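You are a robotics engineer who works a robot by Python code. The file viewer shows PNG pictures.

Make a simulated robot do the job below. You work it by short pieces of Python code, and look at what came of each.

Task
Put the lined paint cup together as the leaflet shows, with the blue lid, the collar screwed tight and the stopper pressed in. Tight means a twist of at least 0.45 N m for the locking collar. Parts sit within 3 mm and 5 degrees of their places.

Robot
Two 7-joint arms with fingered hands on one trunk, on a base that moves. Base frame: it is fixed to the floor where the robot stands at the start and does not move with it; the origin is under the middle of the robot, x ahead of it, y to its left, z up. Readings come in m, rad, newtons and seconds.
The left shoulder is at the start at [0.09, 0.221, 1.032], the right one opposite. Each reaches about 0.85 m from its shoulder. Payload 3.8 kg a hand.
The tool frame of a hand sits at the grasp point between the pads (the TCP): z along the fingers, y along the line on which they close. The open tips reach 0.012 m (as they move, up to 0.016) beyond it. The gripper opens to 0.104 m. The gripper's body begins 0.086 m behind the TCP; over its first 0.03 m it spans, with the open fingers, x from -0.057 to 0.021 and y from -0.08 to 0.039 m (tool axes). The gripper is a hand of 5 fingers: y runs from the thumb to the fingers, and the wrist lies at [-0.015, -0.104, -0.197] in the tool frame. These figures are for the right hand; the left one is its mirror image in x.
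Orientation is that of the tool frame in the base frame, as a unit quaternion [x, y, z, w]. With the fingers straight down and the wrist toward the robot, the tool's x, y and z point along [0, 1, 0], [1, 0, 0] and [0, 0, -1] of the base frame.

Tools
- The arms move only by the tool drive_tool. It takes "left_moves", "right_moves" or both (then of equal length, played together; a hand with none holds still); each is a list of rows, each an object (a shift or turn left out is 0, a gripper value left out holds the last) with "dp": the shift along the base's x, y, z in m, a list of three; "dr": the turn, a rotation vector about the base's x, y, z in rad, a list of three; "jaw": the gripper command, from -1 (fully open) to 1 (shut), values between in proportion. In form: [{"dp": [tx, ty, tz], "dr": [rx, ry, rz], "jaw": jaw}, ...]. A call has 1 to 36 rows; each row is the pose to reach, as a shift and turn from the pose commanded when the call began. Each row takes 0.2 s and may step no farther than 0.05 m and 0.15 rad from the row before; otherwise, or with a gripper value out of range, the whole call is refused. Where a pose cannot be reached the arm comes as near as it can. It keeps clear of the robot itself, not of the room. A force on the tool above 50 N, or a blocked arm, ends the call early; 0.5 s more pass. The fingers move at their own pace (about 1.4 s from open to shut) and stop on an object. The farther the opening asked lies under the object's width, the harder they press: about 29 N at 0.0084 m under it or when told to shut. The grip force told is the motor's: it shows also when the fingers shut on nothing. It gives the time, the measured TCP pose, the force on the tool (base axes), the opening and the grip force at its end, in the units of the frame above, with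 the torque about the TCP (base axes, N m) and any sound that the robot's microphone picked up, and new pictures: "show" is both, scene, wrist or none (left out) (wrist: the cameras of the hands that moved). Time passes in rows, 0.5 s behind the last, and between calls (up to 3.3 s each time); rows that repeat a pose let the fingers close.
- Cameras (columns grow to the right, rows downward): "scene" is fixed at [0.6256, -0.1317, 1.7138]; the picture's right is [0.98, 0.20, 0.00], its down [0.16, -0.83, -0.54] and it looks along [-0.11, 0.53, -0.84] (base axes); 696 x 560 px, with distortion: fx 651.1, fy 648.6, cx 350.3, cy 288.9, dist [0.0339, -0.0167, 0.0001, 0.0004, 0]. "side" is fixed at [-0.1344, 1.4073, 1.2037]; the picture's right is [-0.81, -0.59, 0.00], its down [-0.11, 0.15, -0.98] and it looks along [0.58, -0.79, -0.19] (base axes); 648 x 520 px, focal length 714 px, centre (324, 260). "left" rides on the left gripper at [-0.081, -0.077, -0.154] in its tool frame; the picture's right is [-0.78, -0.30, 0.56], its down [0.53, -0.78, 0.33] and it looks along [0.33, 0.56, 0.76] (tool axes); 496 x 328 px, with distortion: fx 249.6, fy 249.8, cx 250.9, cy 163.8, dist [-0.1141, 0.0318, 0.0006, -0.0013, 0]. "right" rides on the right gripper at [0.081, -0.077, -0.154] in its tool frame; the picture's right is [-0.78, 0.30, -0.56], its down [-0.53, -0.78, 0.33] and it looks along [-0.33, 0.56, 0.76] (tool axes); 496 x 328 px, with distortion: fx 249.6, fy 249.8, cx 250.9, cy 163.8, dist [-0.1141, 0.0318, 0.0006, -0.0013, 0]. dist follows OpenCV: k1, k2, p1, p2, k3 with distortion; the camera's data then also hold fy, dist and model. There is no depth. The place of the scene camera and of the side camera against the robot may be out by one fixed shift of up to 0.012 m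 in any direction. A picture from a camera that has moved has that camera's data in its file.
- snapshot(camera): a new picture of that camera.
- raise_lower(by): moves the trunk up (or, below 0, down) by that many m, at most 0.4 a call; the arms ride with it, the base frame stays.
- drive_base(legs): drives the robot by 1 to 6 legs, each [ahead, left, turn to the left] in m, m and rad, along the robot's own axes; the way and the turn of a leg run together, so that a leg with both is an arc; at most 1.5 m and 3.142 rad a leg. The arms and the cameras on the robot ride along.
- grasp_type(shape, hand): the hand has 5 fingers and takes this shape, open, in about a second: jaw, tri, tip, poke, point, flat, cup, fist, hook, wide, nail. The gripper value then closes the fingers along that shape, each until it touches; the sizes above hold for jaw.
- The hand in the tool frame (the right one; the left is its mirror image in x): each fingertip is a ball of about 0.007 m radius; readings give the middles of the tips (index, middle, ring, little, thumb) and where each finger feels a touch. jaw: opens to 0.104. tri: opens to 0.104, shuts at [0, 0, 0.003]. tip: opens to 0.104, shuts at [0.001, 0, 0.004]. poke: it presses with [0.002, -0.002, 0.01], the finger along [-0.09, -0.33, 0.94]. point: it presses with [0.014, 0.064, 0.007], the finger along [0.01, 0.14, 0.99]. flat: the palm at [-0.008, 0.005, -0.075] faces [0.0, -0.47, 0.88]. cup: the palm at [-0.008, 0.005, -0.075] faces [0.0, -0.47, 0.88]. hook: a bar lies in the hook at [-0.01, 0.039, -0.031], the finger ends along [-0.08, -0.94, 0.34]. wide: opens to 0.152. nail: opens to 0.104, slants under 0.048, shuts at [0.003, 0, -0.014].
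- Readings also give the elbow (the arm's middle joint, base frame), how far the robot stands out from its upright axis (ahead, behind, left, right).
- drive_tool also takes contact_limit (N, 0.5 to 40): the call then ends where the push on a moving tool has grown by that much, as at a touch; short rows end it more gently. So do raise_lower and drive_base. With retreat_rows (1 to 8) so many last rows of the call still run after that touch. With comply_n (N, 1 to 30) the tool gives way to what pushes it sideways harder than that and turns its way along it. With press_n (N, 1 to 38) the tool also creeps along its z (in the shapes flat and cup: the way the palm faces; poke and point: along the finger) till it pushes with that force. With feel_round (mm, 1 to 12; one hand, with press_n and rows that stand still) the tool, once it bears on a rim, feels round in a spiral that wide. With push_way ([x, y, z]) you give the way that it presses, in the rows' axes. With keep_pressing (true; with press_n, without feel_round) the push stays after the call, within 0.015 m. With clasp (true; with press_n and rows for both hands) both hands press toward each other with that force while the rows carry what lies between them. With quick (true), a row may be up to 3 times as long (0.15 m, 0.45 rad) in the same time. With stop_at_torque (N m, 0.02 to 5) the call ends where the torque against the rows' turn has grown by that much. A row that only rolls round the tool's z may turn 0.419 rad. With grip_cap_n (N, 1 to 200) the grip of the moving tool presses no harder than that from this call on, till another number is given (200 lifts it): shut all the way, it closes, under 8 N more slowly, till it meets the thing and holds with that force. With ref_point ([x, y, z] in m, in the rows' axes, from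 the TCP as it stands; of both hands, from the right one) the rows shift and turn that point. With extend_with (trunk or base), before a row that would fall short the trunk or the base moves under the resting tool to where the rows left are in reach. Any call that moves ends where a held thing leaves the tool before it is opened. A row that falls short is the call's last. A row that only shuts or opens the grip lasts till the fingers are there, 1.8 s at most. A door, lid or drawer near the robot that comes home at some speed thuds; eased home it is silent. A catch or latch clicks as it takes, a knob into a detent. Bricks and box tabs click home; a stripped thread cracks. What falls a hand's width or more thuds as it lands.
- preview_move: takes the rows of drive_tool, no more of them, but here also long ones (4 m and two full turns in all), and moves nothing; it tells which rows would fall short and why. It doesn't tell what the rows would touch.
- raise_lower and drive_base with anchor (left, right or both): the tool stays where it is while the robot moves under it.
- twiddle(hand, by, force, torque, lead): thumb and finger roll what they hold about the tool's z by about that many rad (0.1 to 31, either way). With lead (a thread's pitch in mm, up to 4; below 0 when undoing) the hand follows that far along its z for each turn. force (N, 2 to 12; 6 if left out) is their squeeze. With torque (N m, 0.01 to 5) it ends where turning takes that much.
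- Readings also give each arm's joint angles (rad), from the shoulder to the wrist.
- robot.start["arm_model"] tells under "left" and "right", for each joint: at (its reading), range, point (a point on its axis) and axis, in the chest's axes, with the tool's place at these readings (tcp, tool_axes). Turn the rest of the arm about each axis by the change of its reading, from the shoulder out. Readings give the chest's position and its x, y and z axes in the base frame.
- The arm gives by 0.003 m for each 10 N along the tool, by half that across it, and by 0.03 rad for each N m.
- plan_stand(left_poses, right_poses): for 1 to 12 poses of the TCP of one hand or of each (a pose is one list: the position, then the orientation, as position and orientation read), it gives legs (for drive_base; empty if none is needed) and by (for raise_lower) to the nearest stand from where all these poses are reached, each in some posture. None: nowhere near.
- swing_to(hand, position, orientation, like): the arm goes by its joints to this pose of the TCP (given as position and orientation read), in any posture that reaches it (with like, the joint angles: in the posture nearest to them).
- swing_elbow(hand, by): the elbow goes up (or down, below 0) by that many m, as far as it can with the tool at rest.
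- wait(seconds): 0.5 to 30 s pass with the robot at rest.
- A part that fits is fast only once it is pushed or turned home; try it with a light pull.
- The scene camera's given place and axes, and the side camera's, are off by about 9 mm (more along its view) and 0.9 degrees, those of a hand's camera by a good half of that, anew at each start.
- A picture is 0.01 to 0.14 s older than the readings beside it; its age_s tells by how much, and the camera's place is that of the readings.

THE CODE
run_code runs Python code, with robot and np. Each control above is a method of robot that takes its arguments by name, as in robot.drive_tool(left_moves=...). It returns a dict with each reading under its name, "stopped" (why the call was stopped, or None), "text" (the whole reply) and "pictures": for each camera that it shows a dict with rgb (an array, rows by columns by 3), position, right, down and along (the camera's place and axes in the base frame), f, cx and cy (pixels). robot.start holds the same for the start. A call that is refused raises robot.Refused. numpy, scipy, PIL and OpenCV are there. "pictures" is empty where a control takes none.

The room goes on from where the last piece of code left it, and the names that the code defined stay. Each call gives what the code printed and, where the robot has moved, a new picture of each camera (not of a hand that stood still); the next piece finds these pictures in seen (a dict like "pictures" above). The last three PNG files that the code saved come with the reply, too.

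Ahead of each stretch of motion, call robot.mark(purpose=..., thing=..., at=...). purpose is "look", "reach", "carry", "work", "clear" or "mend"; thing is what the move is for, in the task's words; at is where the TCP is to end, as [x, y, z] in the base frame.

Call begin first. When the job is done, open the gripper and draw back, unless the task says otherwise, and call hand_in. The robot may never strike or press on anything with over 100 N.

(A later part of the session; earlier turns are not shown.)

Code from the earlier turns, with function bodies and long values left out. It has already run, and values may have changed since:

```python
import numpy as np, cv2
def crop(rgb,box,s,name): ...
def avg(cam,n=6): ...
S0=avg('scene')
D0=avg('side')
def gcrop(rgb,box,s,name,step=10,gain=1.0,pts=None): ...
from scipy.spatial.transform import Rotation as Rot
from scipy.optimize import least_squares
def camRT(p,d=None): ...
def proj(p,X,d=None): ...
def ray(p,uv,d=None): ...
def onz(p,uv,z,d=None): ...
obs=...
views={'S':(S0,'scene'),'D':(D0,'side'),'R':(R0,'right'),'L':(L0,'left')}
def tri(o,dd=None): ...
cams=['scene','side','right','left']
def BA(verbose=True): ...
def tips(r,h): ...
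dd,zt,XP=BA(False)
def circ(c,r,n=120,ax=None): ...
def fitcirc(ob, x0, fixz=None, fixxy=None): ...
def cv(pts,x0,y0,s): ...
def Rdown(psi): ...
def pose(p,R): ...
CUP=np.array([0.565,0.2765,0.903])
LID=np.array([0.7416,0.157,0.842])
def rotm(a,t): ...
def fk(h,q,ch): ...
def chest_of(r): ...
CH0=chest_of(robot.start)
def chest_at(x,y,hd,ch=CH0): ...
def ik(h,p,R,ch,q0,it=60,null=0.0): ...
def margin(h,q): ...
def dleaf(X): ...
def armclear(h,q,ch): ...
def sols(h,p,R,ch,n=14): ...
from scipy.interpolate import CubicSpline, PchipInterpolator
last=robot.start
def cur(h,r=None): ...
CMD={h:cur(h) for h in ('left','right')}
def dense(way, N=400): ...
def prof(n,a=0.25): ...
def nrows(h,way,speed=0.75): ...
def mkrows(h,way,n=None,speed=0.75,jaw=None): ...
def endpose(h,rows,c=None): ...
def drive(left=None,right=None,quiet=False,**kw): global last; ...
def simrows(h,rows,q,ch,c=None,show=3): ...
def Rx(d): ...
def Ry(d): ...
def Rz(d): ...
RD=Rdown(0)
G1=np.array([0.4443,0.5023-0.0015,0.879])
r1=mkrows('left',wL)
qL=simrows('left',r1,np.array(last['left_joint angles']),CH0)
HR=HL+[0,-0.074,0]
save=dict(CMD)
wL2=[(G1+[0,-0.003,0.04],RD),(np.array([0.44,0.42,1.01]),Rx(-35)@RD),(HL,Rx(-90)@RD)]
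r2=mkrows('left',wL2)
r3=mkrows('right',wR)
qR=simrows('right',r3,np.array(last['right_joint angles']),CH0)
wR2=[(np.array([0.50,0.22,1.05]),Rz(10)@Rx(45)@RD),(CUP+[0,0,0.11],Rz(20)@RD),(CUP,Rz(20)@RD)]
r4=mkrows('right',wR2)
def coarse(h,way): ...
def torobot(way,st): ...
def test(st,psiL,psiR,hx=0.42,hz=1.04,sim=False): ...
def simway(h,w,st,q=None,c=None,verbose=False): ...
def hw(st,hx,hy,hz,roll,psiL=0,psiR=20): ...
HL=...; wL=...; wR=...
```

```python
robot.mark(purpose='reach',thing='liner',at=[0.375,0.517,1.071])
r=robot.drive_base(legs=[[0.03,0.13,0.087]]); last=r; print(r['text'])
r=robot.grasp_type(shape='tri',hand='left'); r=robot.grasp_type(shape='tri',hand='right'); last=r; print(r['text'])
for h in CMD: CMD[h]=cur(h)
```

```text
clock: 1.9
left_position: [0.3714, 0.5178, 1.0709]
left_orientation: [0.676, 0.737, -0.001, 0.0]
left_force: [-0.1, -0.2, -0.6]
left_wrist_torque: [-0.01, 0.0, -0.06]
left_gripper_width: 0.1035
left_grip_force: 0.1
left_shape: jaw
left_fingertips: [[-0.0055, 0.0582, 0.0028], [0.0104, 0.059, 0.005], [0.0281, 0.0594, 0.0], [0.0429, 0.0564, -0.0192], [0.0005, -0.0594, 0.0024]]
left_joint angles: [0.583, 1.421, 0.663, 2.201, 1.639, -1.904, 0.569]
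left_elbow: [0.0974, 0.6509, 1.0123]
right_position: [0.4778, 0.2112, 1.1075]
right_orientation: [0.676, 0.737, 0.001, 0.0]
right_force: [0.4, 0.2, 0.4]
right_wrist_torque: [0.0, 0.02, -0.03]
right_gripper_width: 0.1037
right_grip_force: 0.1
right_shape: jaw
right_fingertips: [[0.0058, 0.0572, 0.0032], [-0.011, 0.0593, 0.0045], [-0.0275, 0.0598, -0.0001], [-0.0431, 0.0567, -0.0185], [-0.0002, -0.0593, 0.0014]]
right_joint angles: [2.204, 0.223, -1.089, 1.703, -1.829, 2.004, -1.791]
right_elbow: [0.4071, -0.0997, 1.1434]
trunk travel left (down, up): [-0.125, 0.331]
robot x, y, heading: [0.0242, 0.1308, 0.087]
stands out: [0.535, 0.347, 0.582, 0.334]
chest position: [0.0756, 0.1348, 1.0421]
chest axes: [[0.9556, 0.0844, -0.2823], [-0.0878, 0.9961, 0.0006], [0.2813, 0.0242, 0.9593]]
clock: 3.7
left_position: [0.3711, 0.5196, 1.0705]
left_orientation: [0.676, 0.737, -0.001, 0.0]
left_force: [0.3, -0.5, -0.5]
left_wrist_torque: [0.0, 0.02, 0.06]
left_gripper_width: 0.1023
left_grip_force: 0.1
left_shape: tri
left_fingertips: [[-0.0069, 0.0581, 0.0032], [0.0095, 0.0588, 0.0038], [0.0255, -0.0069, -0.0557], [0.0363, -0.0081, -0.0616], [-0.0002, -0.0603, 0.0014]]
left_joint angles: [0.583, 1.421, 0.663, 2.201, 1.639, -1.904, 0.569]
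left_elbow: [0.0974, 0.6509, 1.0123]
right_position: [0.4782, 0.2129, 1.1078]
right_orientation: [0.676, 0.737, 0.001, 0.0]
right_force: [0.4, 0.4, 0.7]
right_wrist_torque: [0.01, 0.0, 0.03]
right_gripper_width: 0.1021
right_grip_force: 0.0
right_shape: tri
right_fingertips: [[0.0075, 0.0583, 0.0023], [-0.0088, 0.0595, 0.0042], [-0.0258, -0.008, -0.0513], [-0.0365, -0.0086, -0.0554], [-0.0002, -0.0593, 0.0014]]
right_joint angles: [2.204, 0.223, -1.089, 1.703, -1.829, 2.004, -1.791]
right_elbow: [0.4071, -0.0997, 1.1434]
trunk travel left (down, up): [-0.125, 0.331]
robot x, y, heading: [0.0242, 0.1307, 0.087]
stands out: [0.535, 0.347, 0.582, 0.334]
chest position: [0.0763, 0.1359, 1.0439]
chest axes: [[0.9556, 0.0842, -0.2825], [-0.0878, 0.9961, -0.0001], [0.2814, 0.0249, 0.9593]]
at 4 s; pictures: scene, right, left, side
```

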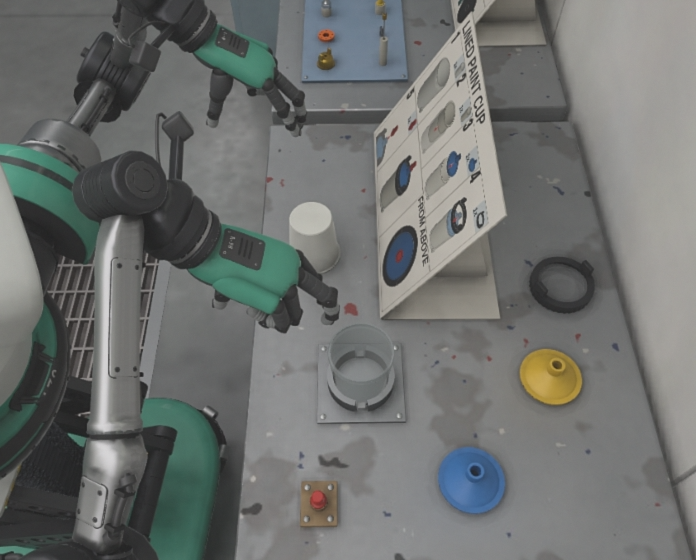

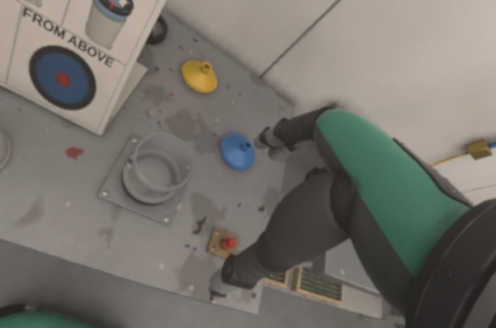

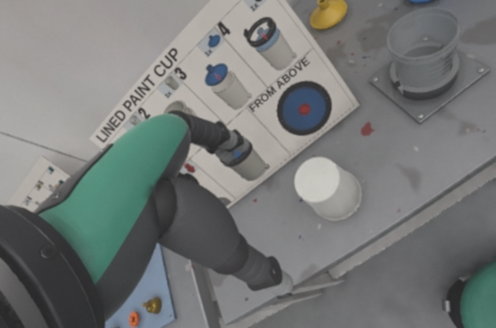

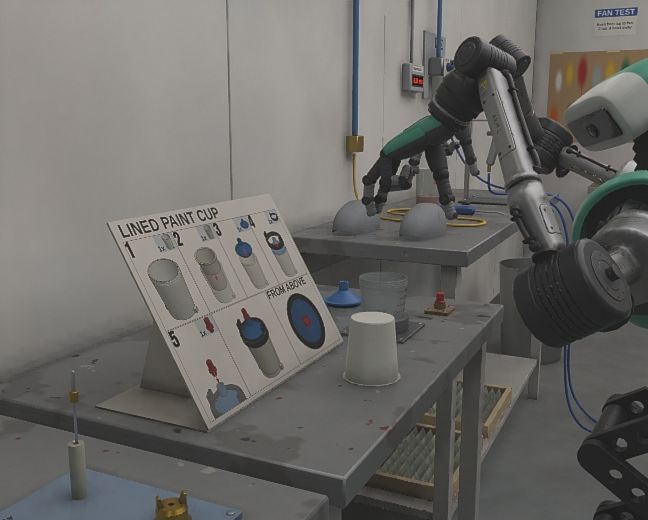

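```python
def gray(rgb): return cv2.cvtColor(rgb,cv2.COLOR_RGB2GRAY).astype(np.float32)
GS=gray(S0['rgb'])
extra={'t_a':(362.8,190),'t_b':(323,160),'t_c':(279,150),'t_d':(347.5,136.7),'t_e':(527.8,262.3),'t_f':(577.3,336.3),'t_g':(585,350),'t_h':(615,346.5),'t_i':(525.2,341),'t_j':(511.3,305),'t_k':(436.4,362),'t_l':(344.6,426.6),'t_m':(508.2,534),'t_n':(403.6,529.7),'t_o':(321.3,534.6),'t_p':(560,444.5),'t_q':(587.6,451.3),'t_r':(330,462),'t_s':(282,309)}
def matchview(key,p,cam,half=6,srch=5,thr=0.85):
    views[key]=(p,cam); G=gray(p['rgb']); n=0; errs=[]
    cand={k:v['S'] for k,v in obs.items() if k.startswith('t_') and 'S' in v}; cand.update({k:v for k,v in extra.items() if k not in cand})
    for k,uvS in cand.items():
        X=onz(S0,[uvS],zt,dd['scene'])[0]
        R_,t_=camRT(p,dd[cam]); c=(X-t_)@R_
        if c[2]<0.05 or np.hypot(c[0],c[1])/c[2]>1.3: continue
        u=proj(p,X,dd[cam])[0]
        hf=int(np.clip(round(0.011*p['f']/c[2]),half,14)); m=hf+srch+1
        if not(m<u[0]<G.shape[1]-m-1 and m<u[1]<G.shape[0]-m-1): continue
        g=np.stack(np.meshgrid(np.arange(-hf,hf+1),np.arange(-hf,hf+1)),-1).reshape(-1,2)+u
        us=proj(S0,onz(p,g,zt,dd[cam]),dd['scene']).astype(np.float32).reshape(2*hf+1,2*hf+1,2)
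        tp=cv2.GaussianBlur(cv2.remap(GS,us[...,0],us[...,1],cv2.INTER_CUBIC),(0,0),0.7)
        if tp.std()<1.2: continue
        ui=np.round(u).astype(int); W=G[ui[1]-hf-srch:ui[1]+hf+srch+1,ui[0]-hf-srch:ui[0]+hf+srch+1]
        M=cv2.matchTemplate(W,tp,cv2.TM_CCOEFF_NORMED); j,i=np.unravel_index(M.argmax(),M.shape)
        if M.max()<thr or min(i,j)==0 or max(i,j)==2*srch: continue
        sx=0.5*(M[j,i-1]-M[j,i+1])/(M[j,i-1]-2*M[j,i]+M[j,i+1]); sy=0.5*(M[j-1,i]-M[j+1,i])/(M[j-1,i]-2*M[j,i]+M[j+1,i])
        uv=(float(ui[0]+i-srch+sx),float(ui[1]+j-srch+sy))
        obs.setdefault(k,{'S':uvS})[key]=uv; n+=1; errs.append(np.array(uv)-u)
    print(key,n,'matches; mean off',np.round(np.mean(errs,0),2) if errs else None,'sd',np.round(np.std(errs,0),2) if errs else None)
def recal():
    global dd,zt,XP
    dd,zt,XP=BA(False); print('zt %.4f'%zt,{c:(np.round(dd[c][:3]*1000,1).tolist(),np.round(np.degrees(dd[c][3:]),2).tolist()) for c in cams})
    print('plate',np.mean([XP[n] for n in ['A','B','C','Dd']],0).round(4),'stop',XP['stop'].round(4),'blue',XP['blue'].round(4))
R1=avg('right'); L1=avg('left'); D1=avg('side'); S1=avg('scene')
matchview('R1',R1,'right'); matchview('L1',L1,'left'); recal()
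S_=(S0,dd['scene']);D_=(D0,dd['side'])
print('liner top',fitcirc([(*S_,cv([(760,459),(648,548),(858,535),(748,625),(680,487),(830,485),(680,603),(828,592)],160,110,5)),(*D_,cv([(245,343),(510,353),(377,308),(380,386)],310,260,6))],[0.45,0.5,0.9,0.035]))
p,R=cur('left')
pts=np.r_[tips(last,'left'),[p+R@[0.03,y,z] for y in np.arange(-0.03,0.05,0.005) for z in (-0.02,-0.03)]]
gcrop(D1['rgb'],(345,100,485,230),8,'a.png',gain=2,pts=proj(D1,pts,dd['side']))
gcrop(L1['rgb'],(130,0,400,230),4,'b.png',gain=1.2,pts=proj(L1,np.r_[circ([0.4443,0.5023,0.8966],0.0336,40),circ([0.4443,0.5023,0.8018],0.0456,40)],dd['left']))
```

```text
R1 20 matches; mean off [0.04 0.07] sd [0.16 0.23]
L1 11 matches; mean off [0.36 1.05] sd [0.5  0.38]
zt 0.8004 {'scene': ([7.8, -2.3, 0.7], [-0.32, -0.01, 0.77]), 'side': ([3.4, 4.6, 2.8], [-0.25, -0.56, -0.24]), 'right': ([1.7, 2.3, 0.3], [-0.04, -0.06, -0.39]), 'left': ([-2.1, 3.6, -1.9], [-0.24, 0.16, -0.21])}
plate [0.5643 0.2765 0.8071] stop [0.541  0.0886 0.8414] blue [0.7414 0.1574 0.8504]
liner top (array([0.4431, 0.502 , 0.8968, 0.0336]), np.float64(0.39))
at 4 s; pictures: a.png, b.png
```

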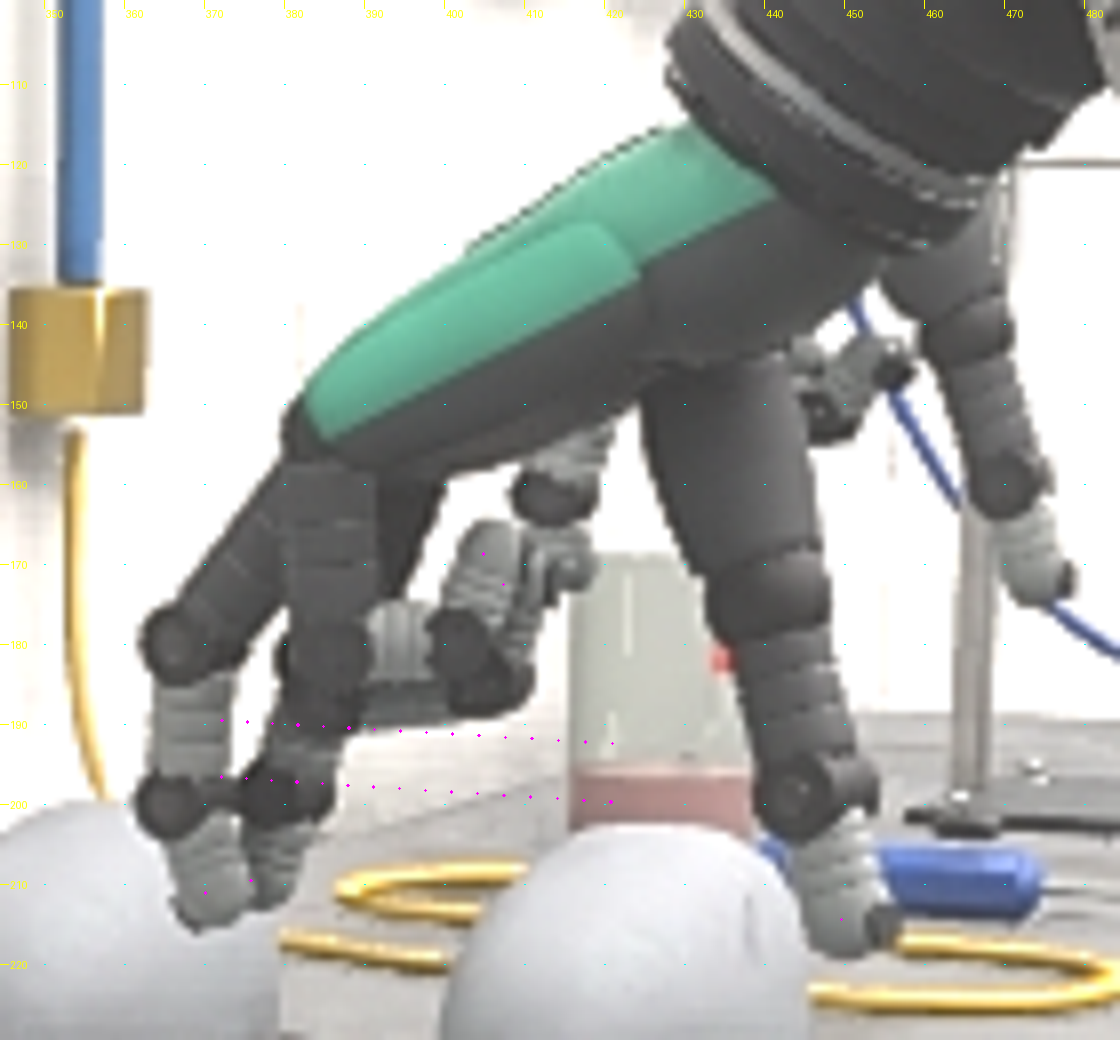

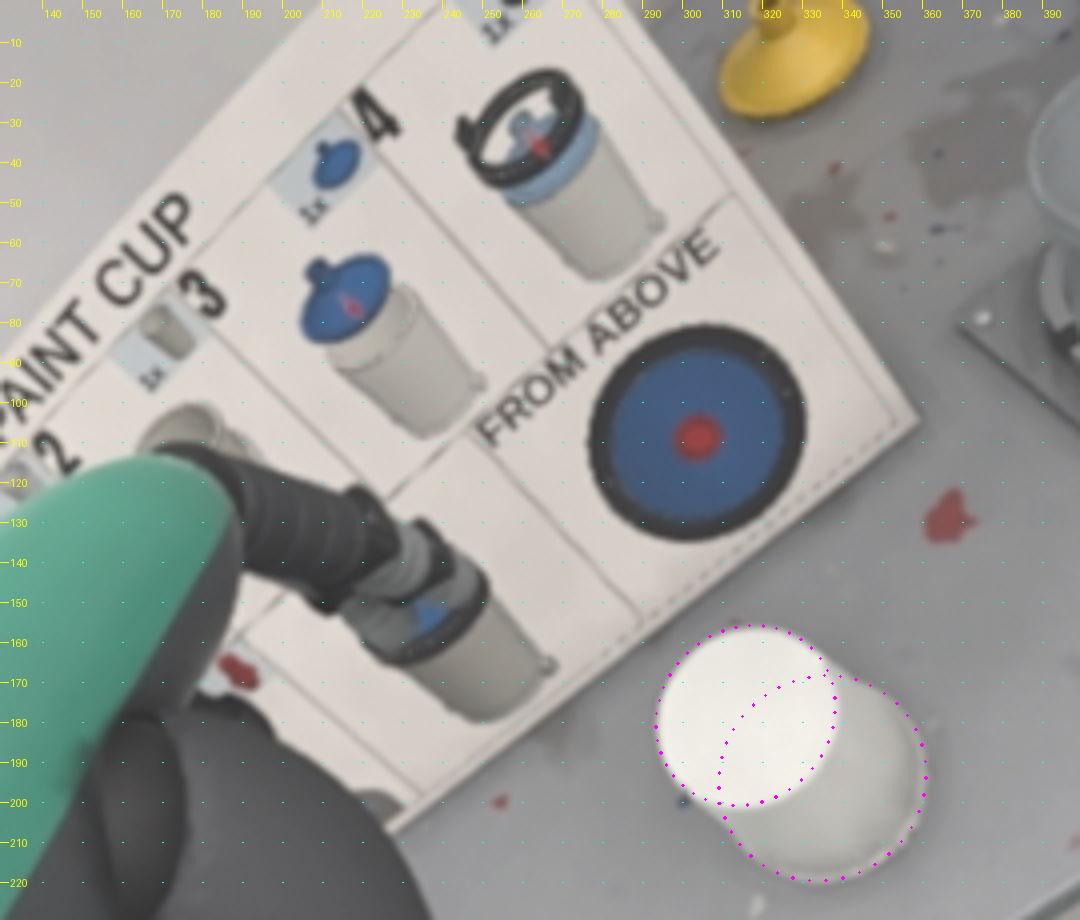

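```python
RL=Rz(5)@RD
G1=np.array([0.4437,0.5015,0.878])
robot.mark(purpose='reach',thing='liner',at=G1.tolist())
rows=mkrows('left',[(G1+[-0.003,0.001,0.06],RL),(G1,RL)],speed=0.6,jaw=lambda s:-1+0.2*max(0,(s-0.7)/0.3))
r=drive(left=rows,quiet=True); print(r['stopped'],r['left_position'],r['left_force'],r['left_gripper_width'])
if not r['stopped']:
    r=drive(left=[{'jaw':1.0}],grip_cap_n=7)
```

```text
None [0.4436, 0.4992, 0.8781] [0.1, -0.4, 0.0] 0.0943
clock: 8.1
left_position: [0.4436, 0.4993, 0.8784]
left_orientation: [0.676, 0.737, -0.001, 0.0]
left_force: [0.5, 0.1, -1.0]
left_mean force: [-0.04, 0.03, -0.05]
left_wrist_torque: [0.0, -0.02, -0.02]
left_gripper_width: 0.0658
left_grip_force: 7.4
left_shape: tri
left_fingertips: [[-0.009, 0.0377, 0.0046], [0.0083, 0.0392, 0.0044], [0.0244, -0.0081, -0.0602], [0.0356, -0.0085, -0.0655], [-0.0003, -0.042, 0.0023]]
left_touch: [[-0.0071, 0.0329, 0.0044], [0.0081, 0.0341, 0.0044], -, -, [0.0011, -0.0371, 0.003]]
left_joint angles: [0.176, 1.079, 0.459, 2.377, 1.073, -1.59, 0.515]
left_elbow: [0.0857, 0.6226, 0.902]
right_position: [0.4779, 0.213, 1.1079]
right_orientation: [0.676, 0.737, 0.0, -0.001]
right_force: [-0.4, -0.5, -0.8]
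right_mean force: [0.03, -0.21, 0.02]
right_wrist_torque: [-0.01, 0.02, 0.0]
right_gripper_width: 0.1021
right_grip_force: 0.1
right_shape: tri
right_fingertips: [[0.0075, 0.0583, 0.0023], [-0.0088, 0.0595, 0.0042], [-0.0255, -0.0075, -0.0555], [-0.0358, -0.0078, -0.0619], [0.0001, -0.0594, 0.0019]]
right_joint angles: [2.206, 0.223, -1.089, 1.703, -1.829, 2.004, -1.791]
right_elbow: [0.4029, -0.0968, 1.1424]
left joints allow a turn about the tool's z of: [3.665, -0.873]
trunk travel left (down, up): [-0.125, 0.331]
robot x, y, heading: [0.0242, 0.1307, 0.087]
stands out: [0.535, 0.347, 0.563, 0.334]
chest position: [0.0764, 0.1359, 1.0439]
chest axes: [[0.9556, 0.0842, -0.2825], [-0.0878, 0.9961, -0.0001], [0.2814, 0.0249, 0.9593]]
at 8 s; pictures: scene, left, side
```

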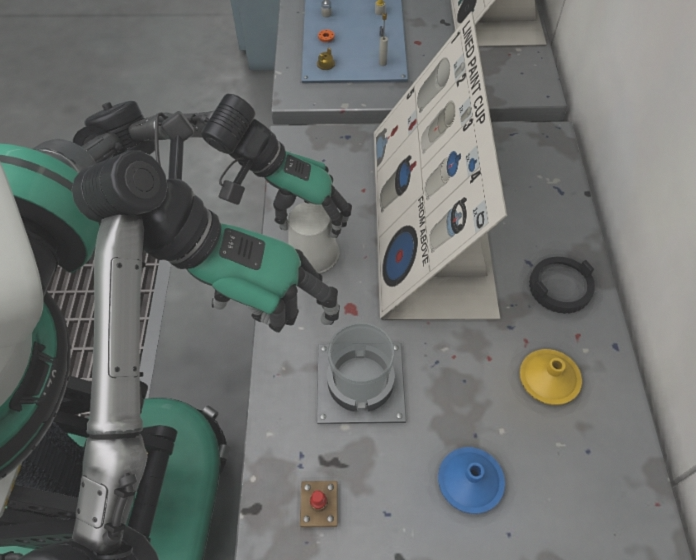

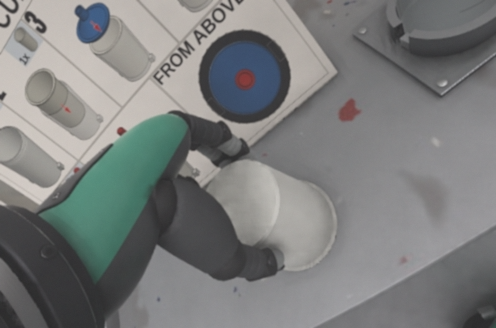

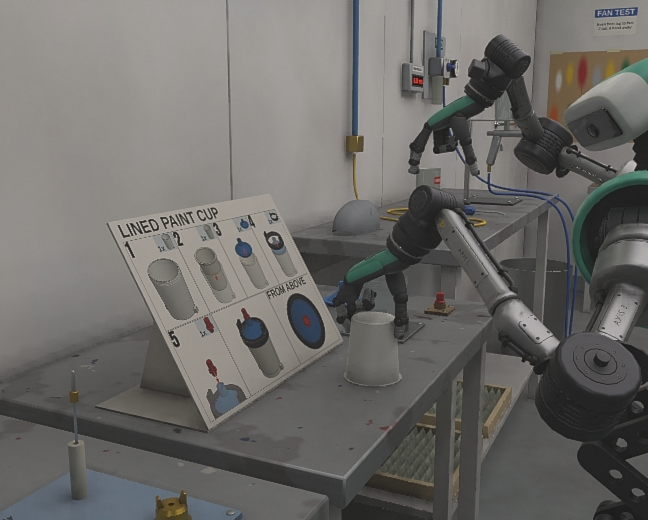

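```python
for h in CMD: CMD[h]=cur(h)
Rs=Rz(5)
HL=np.array([0.53,0.31,1.08]); RHL=Rs@Rx(-90)@RD; RHR=Rs@Rx(90)@RD
axl=RHL[:,2]
HRpre=HL+axl*(0.078+0.05)
wL=[(CMD['left'][0]+[0,0,0.045],RL),(np.array([0.485,0.42,1.02]),Rs@Rx(-38)@RD),(HL,RHL)]
wR=[(HRpre,RHR)]
n=max(nrows('left',wL,0.65),nrows('right',wR,0.65)); print(n)
rl=mkrows('left',wL,n); rr_=mkrows('right',wR,n)
print(robot.preview_move(left_moves=rl,right_moves=rr_)['text'])
ch=chest_of(last)
simrows('left',rl,np.array(last['left_joint angles']),ch); simrows('right',rr_,np.array(last['right_joint angles']),ch)
```

```text
23
every row is in reach
left fingertips at the last pose, as now bent (base frame): [[0.568, 0.31, 1.089], [0.569, 0.31, 1.072], [0.517, 0.37, 1.056], [0.516, 0.375, 1.044], [0.489, 0.304, 1.08]]
right fingertips at the last pose, as now bent (base frame): [[0.599, 0.19, 1.088], [0.6, 0.191, 1.071], [0.539, 0.127, 1.055], [0.539, 0.12, 1.044], [0.481, 0.179, 1.08]]
2 [0.444 0.499 0.915] err 0.0000 [ 0.21  1.22  0.5   2.35  1.21 -1.58  0.57] elb [0.09 0.64 0.94] leaf 0.146
5 [0.456 0.476 0.976] err 0.0000 [ 0.34  1.39  0.48  2.23  1.5  -1.48  0.68] elb [0.1  0.65 1.  ] leaf 0.166
8 [0.474 0.443 1.003] err 0.0000 [ 0.38  1.44  0.43  2.15  1.71 -1.29  0.76] elb [0.1  0.65 1.01] leaf 0.162
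11 [0.49  0.41  1.028] err 0.0000 [ 0.4   1.46  0.35  2.11  1.88 -1.1   0.82] elb [0.1  0.65 1.01] leaf 0.156
14 [0.504 0.376 1.051] err 0.0000 [ 0.46  1.46  0.22  2.11  2.03 -0.87  0.86] elb [0.1  0.65 1.01] leaf 0.149
17 [0.518 0.343 1.07 ] err 0.0000 [ 0.6   1.37  0.    2.13  2.09 -0.67  0.92] elb [0.12 0.65 0.99] leaf 0.139
20 [0.528 0.316 1.079] err 0.0000 [ 0.63  1.2  -0.08  2.16  2.01 -0.54  1.02] elb [0.14 0.64 0.94] leaf 0.129
22 [0.53 0.31 1.08] err 0.0000 [ 0.63  1.15 -0.08  2.17  1.97 -0.53  1.05] elb [0.14 0.63 0.93] leaf 0.127
2 [0.482 0.211 1.106] err 0.0000 [ 2.31  0.35 -1.21  1.76 -1.69  1.81 -1.72] elb [ 0.39 -0.13  1.17] leaf 0.308
5 [0.491 0.207 1.102] err 0.0000 [ 2.27  0.52 -1.22  1.88 -1.66  1.59 -1.63] elb [ 0.38 -0.18  1.15] leaf 0.313
8 [0.501 0.202 1.098] err 0.0000 [ 2.16  0.69 -1.19  2.01 -1.68  1.37 -1.54] elb [ 0.38 -0.22  1.12] leaf 0.316
11 [0.511 0.197 1.093] err 0.0000 [ 2.01  0.84 -1.15  2.11 -1.73  1.12 -1.46] elb [ 0.36 -0.26  1.08] leaf 0.317
14 [0.521 0.192 1.089] err 0.0000 [ 1.85  0.96 -1.12  2.19 -1.81  0.85 -1.37] elb [ 0.34 -0.29  1.05] leaf 0.315
17 [0.531 0.187 1.084] err 0.0000 [ 1.68  1.05 -1.1   2.23 -1.96  0.56 -1.22] elb [ 0.32 -0.31  1.02] leaf 0.31
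20 [0.539 0.183 1.081] err 0.0000 [ 1.48  1.06 -1.03  2.23 -2.17  0.37 -1.04] elb [ 0.31 -0.31  0.99] leaf 0.304
22 [0.541 0.182 1.08 ] err 0.0000 [ 1.4   1.04 -0.97  2.23 -2.22  0.34 -1.01] elb [ 0.31 -0.31  0.97] leaf 0.302
at 8 s; pictures: scene, side
```

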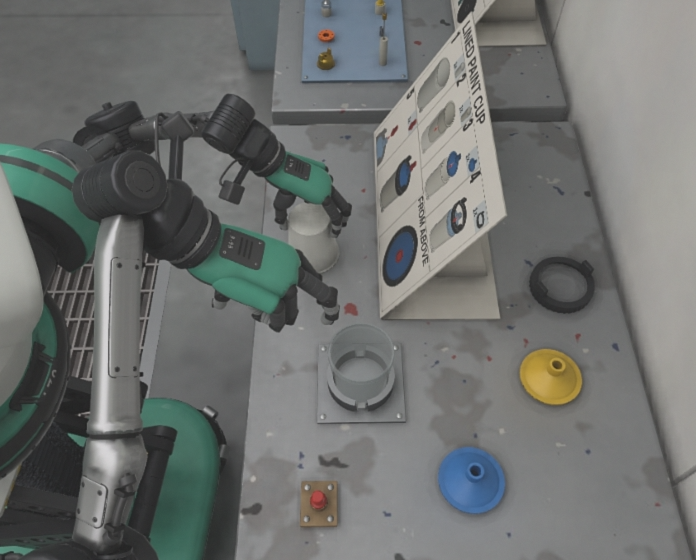

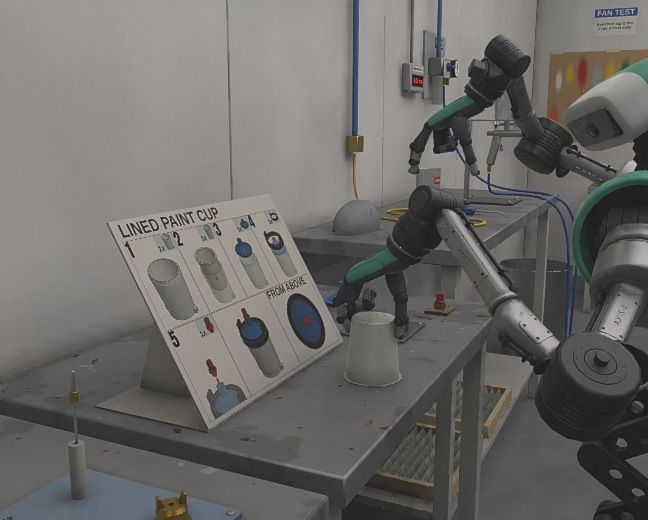

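```python
robot.mark(purpose='carry',thing='liner',at=HL.tolist())
r=drive(left=rl,right=rr_)
```

```text
clock: 13.1
left_position: [0.5307, 0.3121, 1.0772]
left_orientation: [0.476, 0.523, -0.478, 0.521]
left_force: [0.2, -0.3, -0.6]
left_wrist_torque: [0.01, 0.03, -0.01]
left_gripper_width: 0.0659
left_grip_force: 7.1
left_shape: tri
left_fingertips: [[-0.0083, 0.0384, 0.004], [0.0088, 0.0389, 0.0038], [0.0251, -0.0053, -0.0656], [0.0374, -0.0052, -0.0692], [-0.0003, -0.042, 0.0023]]
left_touch: [[-0.0069, 0.0323, 0.0033], [0.0077, 0.0343, 0.0041], -, -, [0.0, -0.0369, 0.0049]]
left_joint angles: [0.627, 0.855, 0.056, 2.166, 1.696, -0.792, 1.171]
left_elbow: [0.1653, 0.5867, 0.8587]
right_position: [0.5403, 0.1827, 1.0785]
right_orientation: [0.477, 0.522, 0.478, -0.522]
right_force: [-0.1, -0.5, 0.3]
right_wrist_torque: [-0.01, -0.01, -0.02]
right_gripper_width: 0.1021
right_grip_force: 0.1
right_shape: tri
right_fingertips: [[0.0075, 0.0583, 0.0023], [-0.0088, 0.0595, 0.0042], [-0.0255, -0.0075, -0.0555], [-0.0358, -0.0078, -0.0619], [0.0001, -0.0594, 0.0019]]
right_joint angles: [1.169, 0.915, -0.703, 2.231, -2.11, 0.487, -1.239]
right_elbow: [0.3152, -0.2866, 0.9255]
left joints allow a turn about the tool's z of: [3.665, -2.618]
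right joints allow a turn about the tool's z of: [6.283, -2.967]
trunk travel left (down, up): [-0.125, 0.331]
robot x, y, heading: [0.0242, 0.1307, 0.087]
stands out: [0.596, 0.347, 0.521, 0.517]
chest position: [0.0764, 0.1344, 1.0402]
chest axes: [[0.9544, 0.0841, -0.2865], [-0.0878, 0.9961, -0.0001], [0.2854, 0.0252, 0.9581]]
at 13 s; pictures: scene, right, left, side
```

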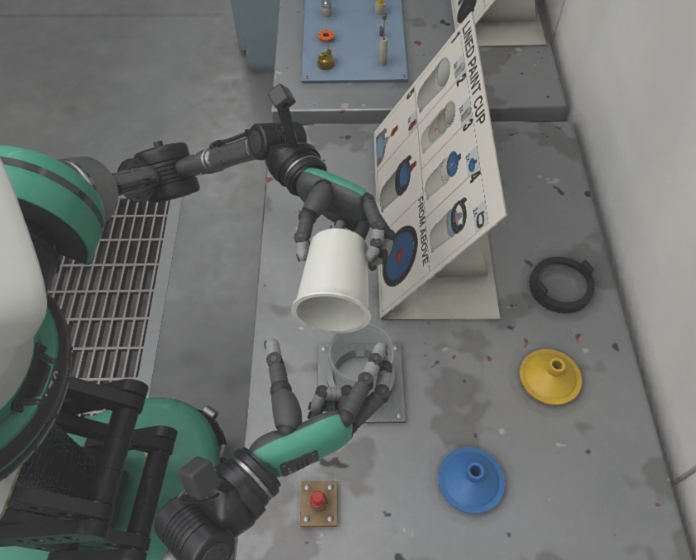

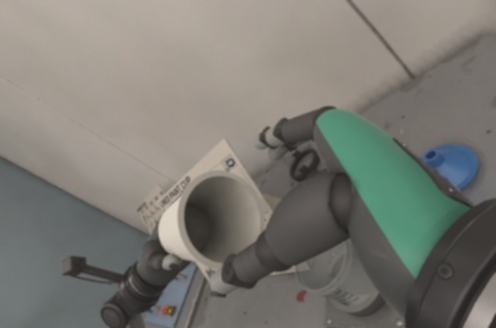

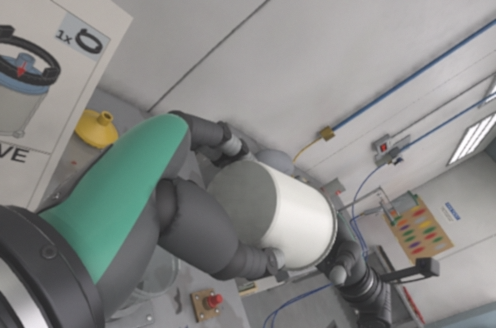

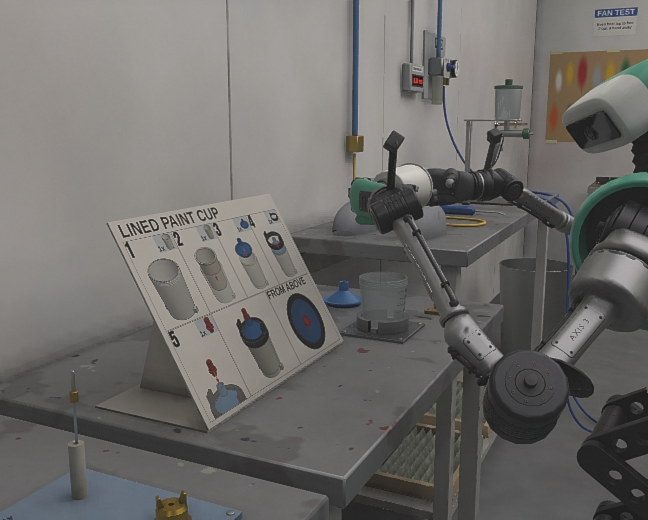

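```python
S2=avg('scene',3);R2=avg('right',3);L2=avg('left',4);D2=avg('side',3)
p,R=cur('left')
def linerpts(c,a,n=48):
    a=a/np.linalg.norm(a); u=np.cross(a,[0.3,0.2,1]); u/=np.linalg.norm(u); ax=np.c_[u,np.cross(a,u),a]
    return np.r_[circ(c,0.0456,n,ax),circ(c-a*0.096,0.0336,n,ax)]
c0=p+R@[0.002,-0.002,0.077]; a0=R[:,2]
X=linerpts(c0,a0)
gcrop(S2['rgb'],(270,200,410,370),7,'a.png',gain=1.1,pts=proj(S2,X,dd['scene']))
gcrop(R2['rgb'],(145,150,295,300),7,'b.png',gain=1.4,pts=proj(R2,X,dd['right']))
gcrop(L2['rgb'],(195,140,355,290),7,'c.png',gain=1.1,pts=proj(L2,X,dd['left']))
```

```text
at 13 s; pictures: a.png, b.png, c.png
```

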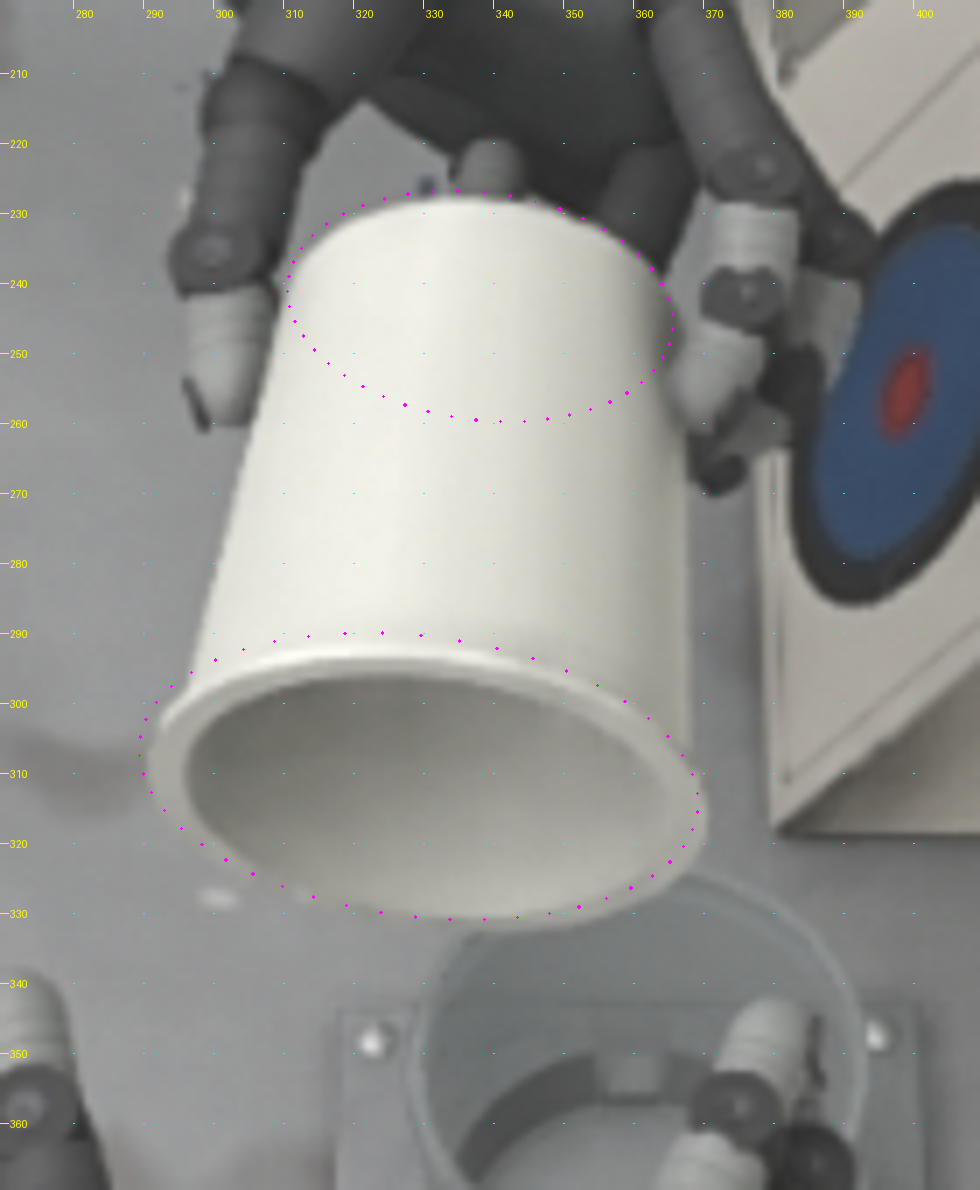

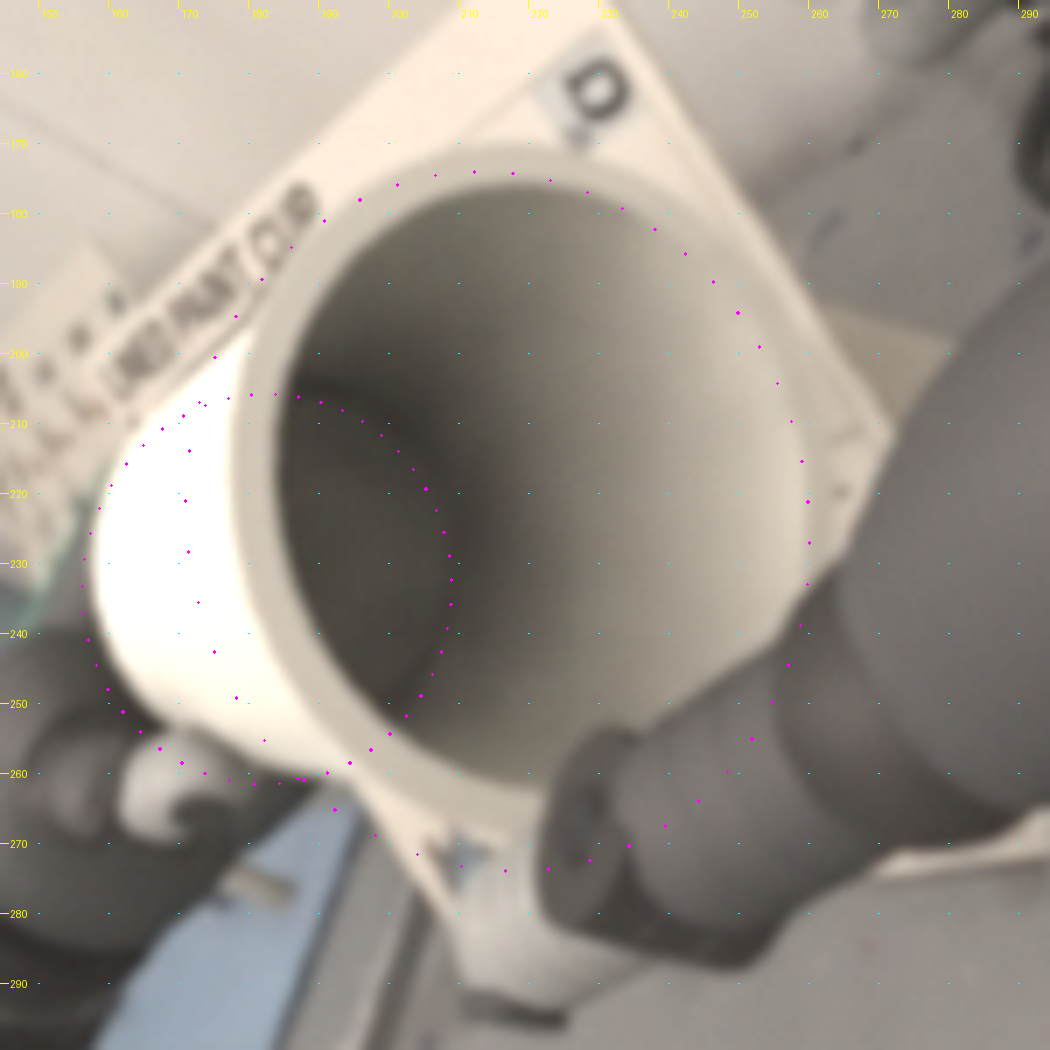

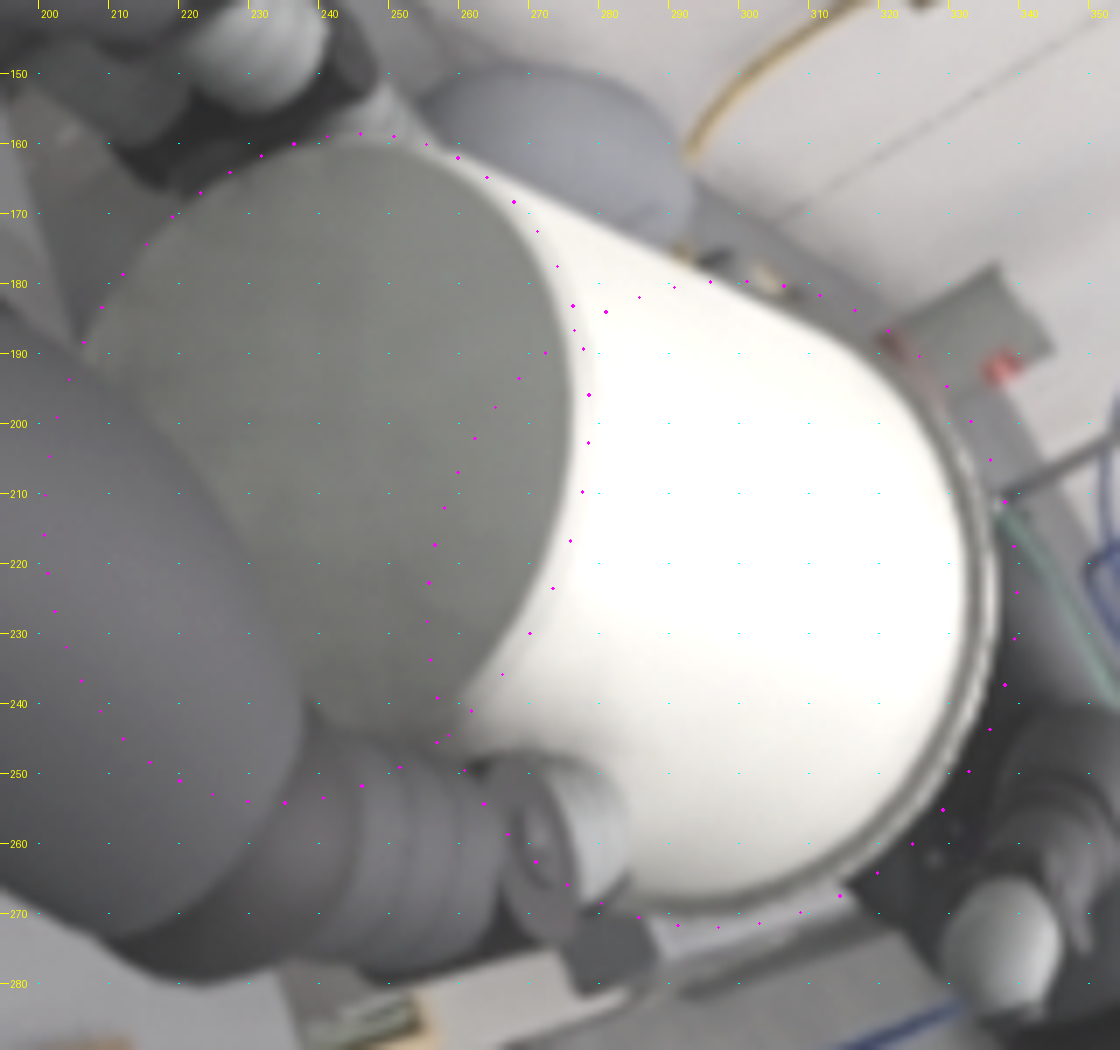

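```python
def axes_of(a):
    a=a/np.linalg.norm(a); u=np.cross(a,[0.3,0.2,1] if abs(a[2])<0.8 else [1,0,0]); u/=np.linalg.norm(u); return np.c_[u,np.cross(a,u),a]
def cres(p,d,C3,pts):
    C=proj(p,C3,d); n=len(C); r=[]
    for q in pts:
        q=np.array(q); i=np.argmin(((C-q)**2).sum(1)); t=C[(i+1)%n]-C[i-1]; t/=np.linalg.norm(t); r.append(t[0]*(q-C[i])[1]-t[1]*(q-C[i])[0])
    return r
def fitbody(ob,c0,a0,par0,sp=0.002,sa=0.2):
    # ob: (pic,d,pts,(rkey,hkey)); par0: dict of radii/heights (value,sigma)
    keys=list(par0); A0=axes_of(a0)
    def un(x):
        a=A0@np.array([x[3],x[4],1]); return x[:3],a/np.linalg.norm(a),dict(zip(keys,x[5:]))
    def res(x):
        c,a,pr=un(x); ax=axes_of(a); r=[]
        for p,d,pts,(rk,hk) in ob:
            r+=cres(p,d,circ(c+a*(pr[hk] if hk else 0),pr[rk],360,ax),pts)
        return np.r_[np.array(r)/0.5,[(pr[k]-par0[k][0])/par0[k][1] for k in keys],x[3:5]/sa,(c-c0)/0.05]
    x0=np.r_[c0,0,0,[par0[k][0] for k in keys]]
    def jac(x):
        f=res(x); return np.array([(res(x+np.eye(len(x))[i]*2e-5)-f)/2e-5 for i in range(len(x))]).T
    s=least_squares(res,x0,jac=jac,x_scale=0.001,loss='soft_l1',f_scale=2)
    c,a,pr=un(s.x); print('c',c.round(4),'a',a.round(3),{k:round(float(v),4) for k,v in pr.items()},'rms px',round(float(np.sqrt(np.mean(s.fun**2))*0.5),2))
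    return c,a,pr
Sx=(S2,dd['scene']);Rx_=(R2,dd['right']);Lx=(L2,dd['left'])
ob=[(*Sx,cv([(146,765),(707,810),(510,930),(400,655),(260,885),(620,905),(600,705)],270,200,7),('ro',None)),
(*Sx,cv([(184,770),(400,675),(665,810),(490,910)],270,200,7),('ri',None)),
(*Sx,cv([(450,196),(290,280),(660,280),(350,215),(580,218)],270,200,7),('rb','hb')),
(*Rx_,cv([(520,145),(229,470),(350,195),(680,205),(790,350),(838,500),(300,700),(420,805)],145,150,7),('ro',None)),
(*Rx_,cv([(520,184),(274,470),(310,330),(400,222),(330,660),(440,770),(805,520),(660,225)],145,150,7),('ri',None)),
(*Rx_,cv([(90,560),(130,440),(120,670)],145,150,7),('rb','hb')),
(*Lx,cv([(350,143),(573,410),(520,230),(530,590),(200,195),(450,168)],195,140,7),('rb','hb')),
(*Lx,cv([(1001,590),(960,760),(860,875),(940,400)],195,140,7),('ro',None))]
cl,al,pr=fitbody(ob,c0,a0,dict(ro=(0.0456,0.001),ri=(0.040,0.003),rb=(0.0336,0.001),hb=(-0.096,0.002)))
p,R=cur('left'); print('in left tool',(cl-p)@R,al@R)
p,R=cur('right'); print('in right tool',(cl-p)@R,al@R)
```

```text
c [0.5396 0.2326 1.0731] a [ 0.123 -0.992 -0.033] {'ro': 0.0459, 'ri': 0.0402, 'rb': 0.0313, 'hb': -0.1004} rms px 1.04
in left tool [0.0041063  0.00168393 0.0799859 ] [0.03227463 0.03300609 0.9989339 ]
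in right tool [-0.00547871  0.00368281  0.04975257] [-0.0316684   0.03388533 -0.99892387]
at 13 s; pictures: none, as the robot has not moved
```

```python
def align(R,z):
    z=z/np.linalg.norm(z); v=np.cross(R[:,2],z); s=np.linalg.norm(v)
    return R if s<1e-9 else Rot.from_rotvec(v/s*np.arctan2(s,R[:,2]@z)).as_matrix()@R
for h in CMD: CMD[h]=cur(h)
RG=align(CMD['right'][1],-al)
PG=cl-RG@np.array([0.0,-0.0005,-0.004])
robot.mark(purpose='reach',thing='liner',at=PG.tolist())
rows=mkrows('right',[(PG-RG[:,2]*0.025,RG),(PG,RG)],n=7)
r=drive(right=rows,quiet=True); print(r['stopped'],r['right_position'],PG,r['right_force'],r['left_force'],r.get('right_touch'))
if not r['stopped'] and np.linalg.norm(np.array(r['right_position'])-PG)<0.003:
    r=drive(right=[{'jaw':1.0}],grip_cap_n=8)
```

```text
None [0.541, 0.2349, 1.073] [0.53955802 0.23661768 1.07320376] [1.3, 0.3, -0.5] [0.6, 0.7, 0.0] None
clock: 16.0
left_position: [0.5303, 0.3121, 1.0777]
left_orientation: [0.477, 0.524, -0.477, 0.52]
left_force: [-0.3, 0.3, 0.6]
left_mean force: [0.87, 0.26, -0.15]
left_wrist_torque: [0.03, -0.01, -0.01]
left_gripper_width: 0.0659
left_grip_force: 6.3
left_shape: tri
left_fingertips: [[-0.0083, 0.0384, 0.004], [0.0088, 0.0389, 0.0038], [0.0251, -0.0053, -0.0656], [0.0374, -0.0052, -0.0692], [-0.0003, -0.042, 0.0023]]
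left_touch: [[-0.0069, 0.0325, 0.0045], [0.008, 0.0339, 0.0037], -, -, [-0.0002, -0.0369, 0.0034]]
left_joint angles: [0.627, 0.857, 0.056, 2.169, 1.695, -0.792, 1.175]
left_elbow: [0.1661, 0.5877, 0.8601]
right_position: [0.5409, 0.2345, 1.073]
right_orientation: [-0.462, -0.52, -0.476, 0.539]
right_force: [-0.5, -1.1, -0.7]
right_mean force: [-0.59, -0.16, -0.05]
right_wrist_torque: [0.01, -0.02, 0.01]
right_gripper_width: 0.0851
right_grip_force: 4.4
right_shape: tri
right_fingertips: [[0.0083, 0.0469, 0.0041], [-0.009, 0.0428, 0.0039], [-0.0255, -0.0075, -0.0555], [-0.0358, -0.0078, -0.0619], [0.0009, -0.0573, 0.0023]]
right_touch: [-, [-0.0078, 0.04, -0.0014], -, -, [-0.0006, -0.0506, -0.0013]]
right_joint angles: [1.169, 0.707, -0.756, 2.166, -2.276, 0.539, -1.194]
right_elbow: [0.3454, -0.2356, 0.8952]
right joints allow a turn about the tool's z of: [6.283, -2.793]
trunk travel left (down, up): [-0.125, 0.331]
robot x, y, heading: [0.0242, 0.1307, 0.087]
stands out: [0.596, 0.347, 0.521, 0.469]
chest position: [0.0765, 0.1344, 1.0402]
chest axes: [[0.9543, 0.0841, -0.2866], [-0.0878, 0.9961, 0.0], [0.2855, 0.0252, 0.958]]
at 16 s; pictures: scene, right, side
```

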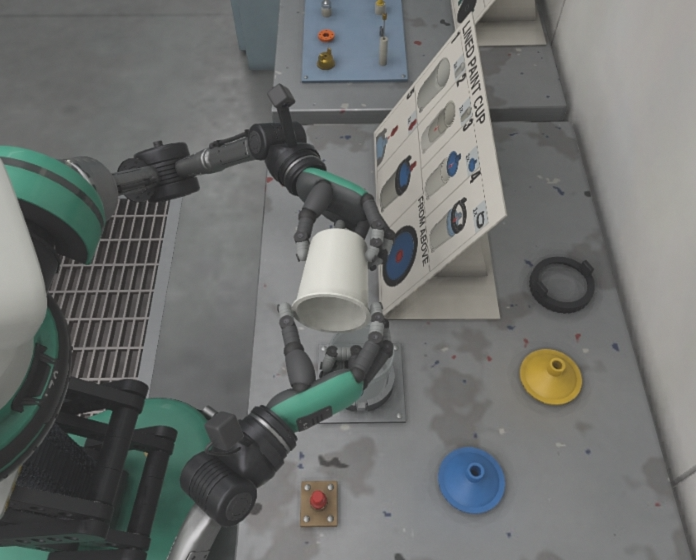

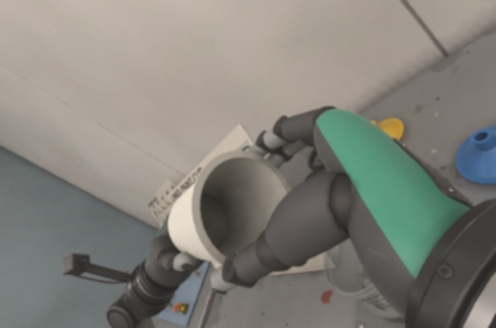

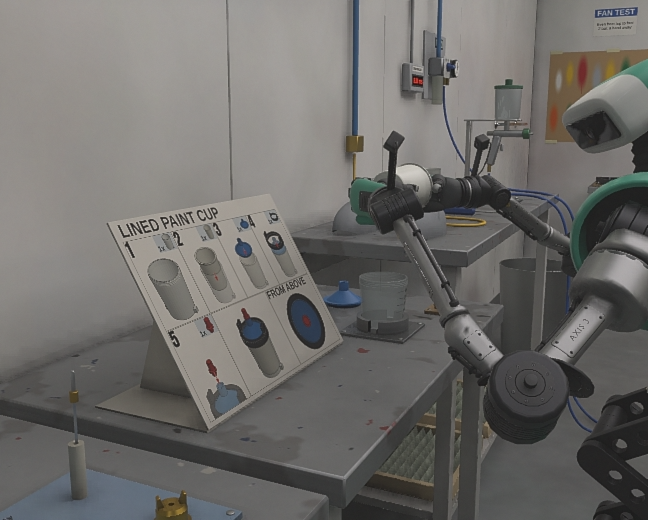

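```python
r=robot.snapshot(camera='right'); print(r['text'])
R3=avg('right',3); S3=avg('scene',3)
gcrop(R3['rgb'],(150,100,330,310),5,'a.png',gain=1.4)
gcrop(S3['rgb'],(265,260,405,400),7,'b.png',gain=1.3)
```

```text
taken
at 16 s; pictures: a.png, b.png
```

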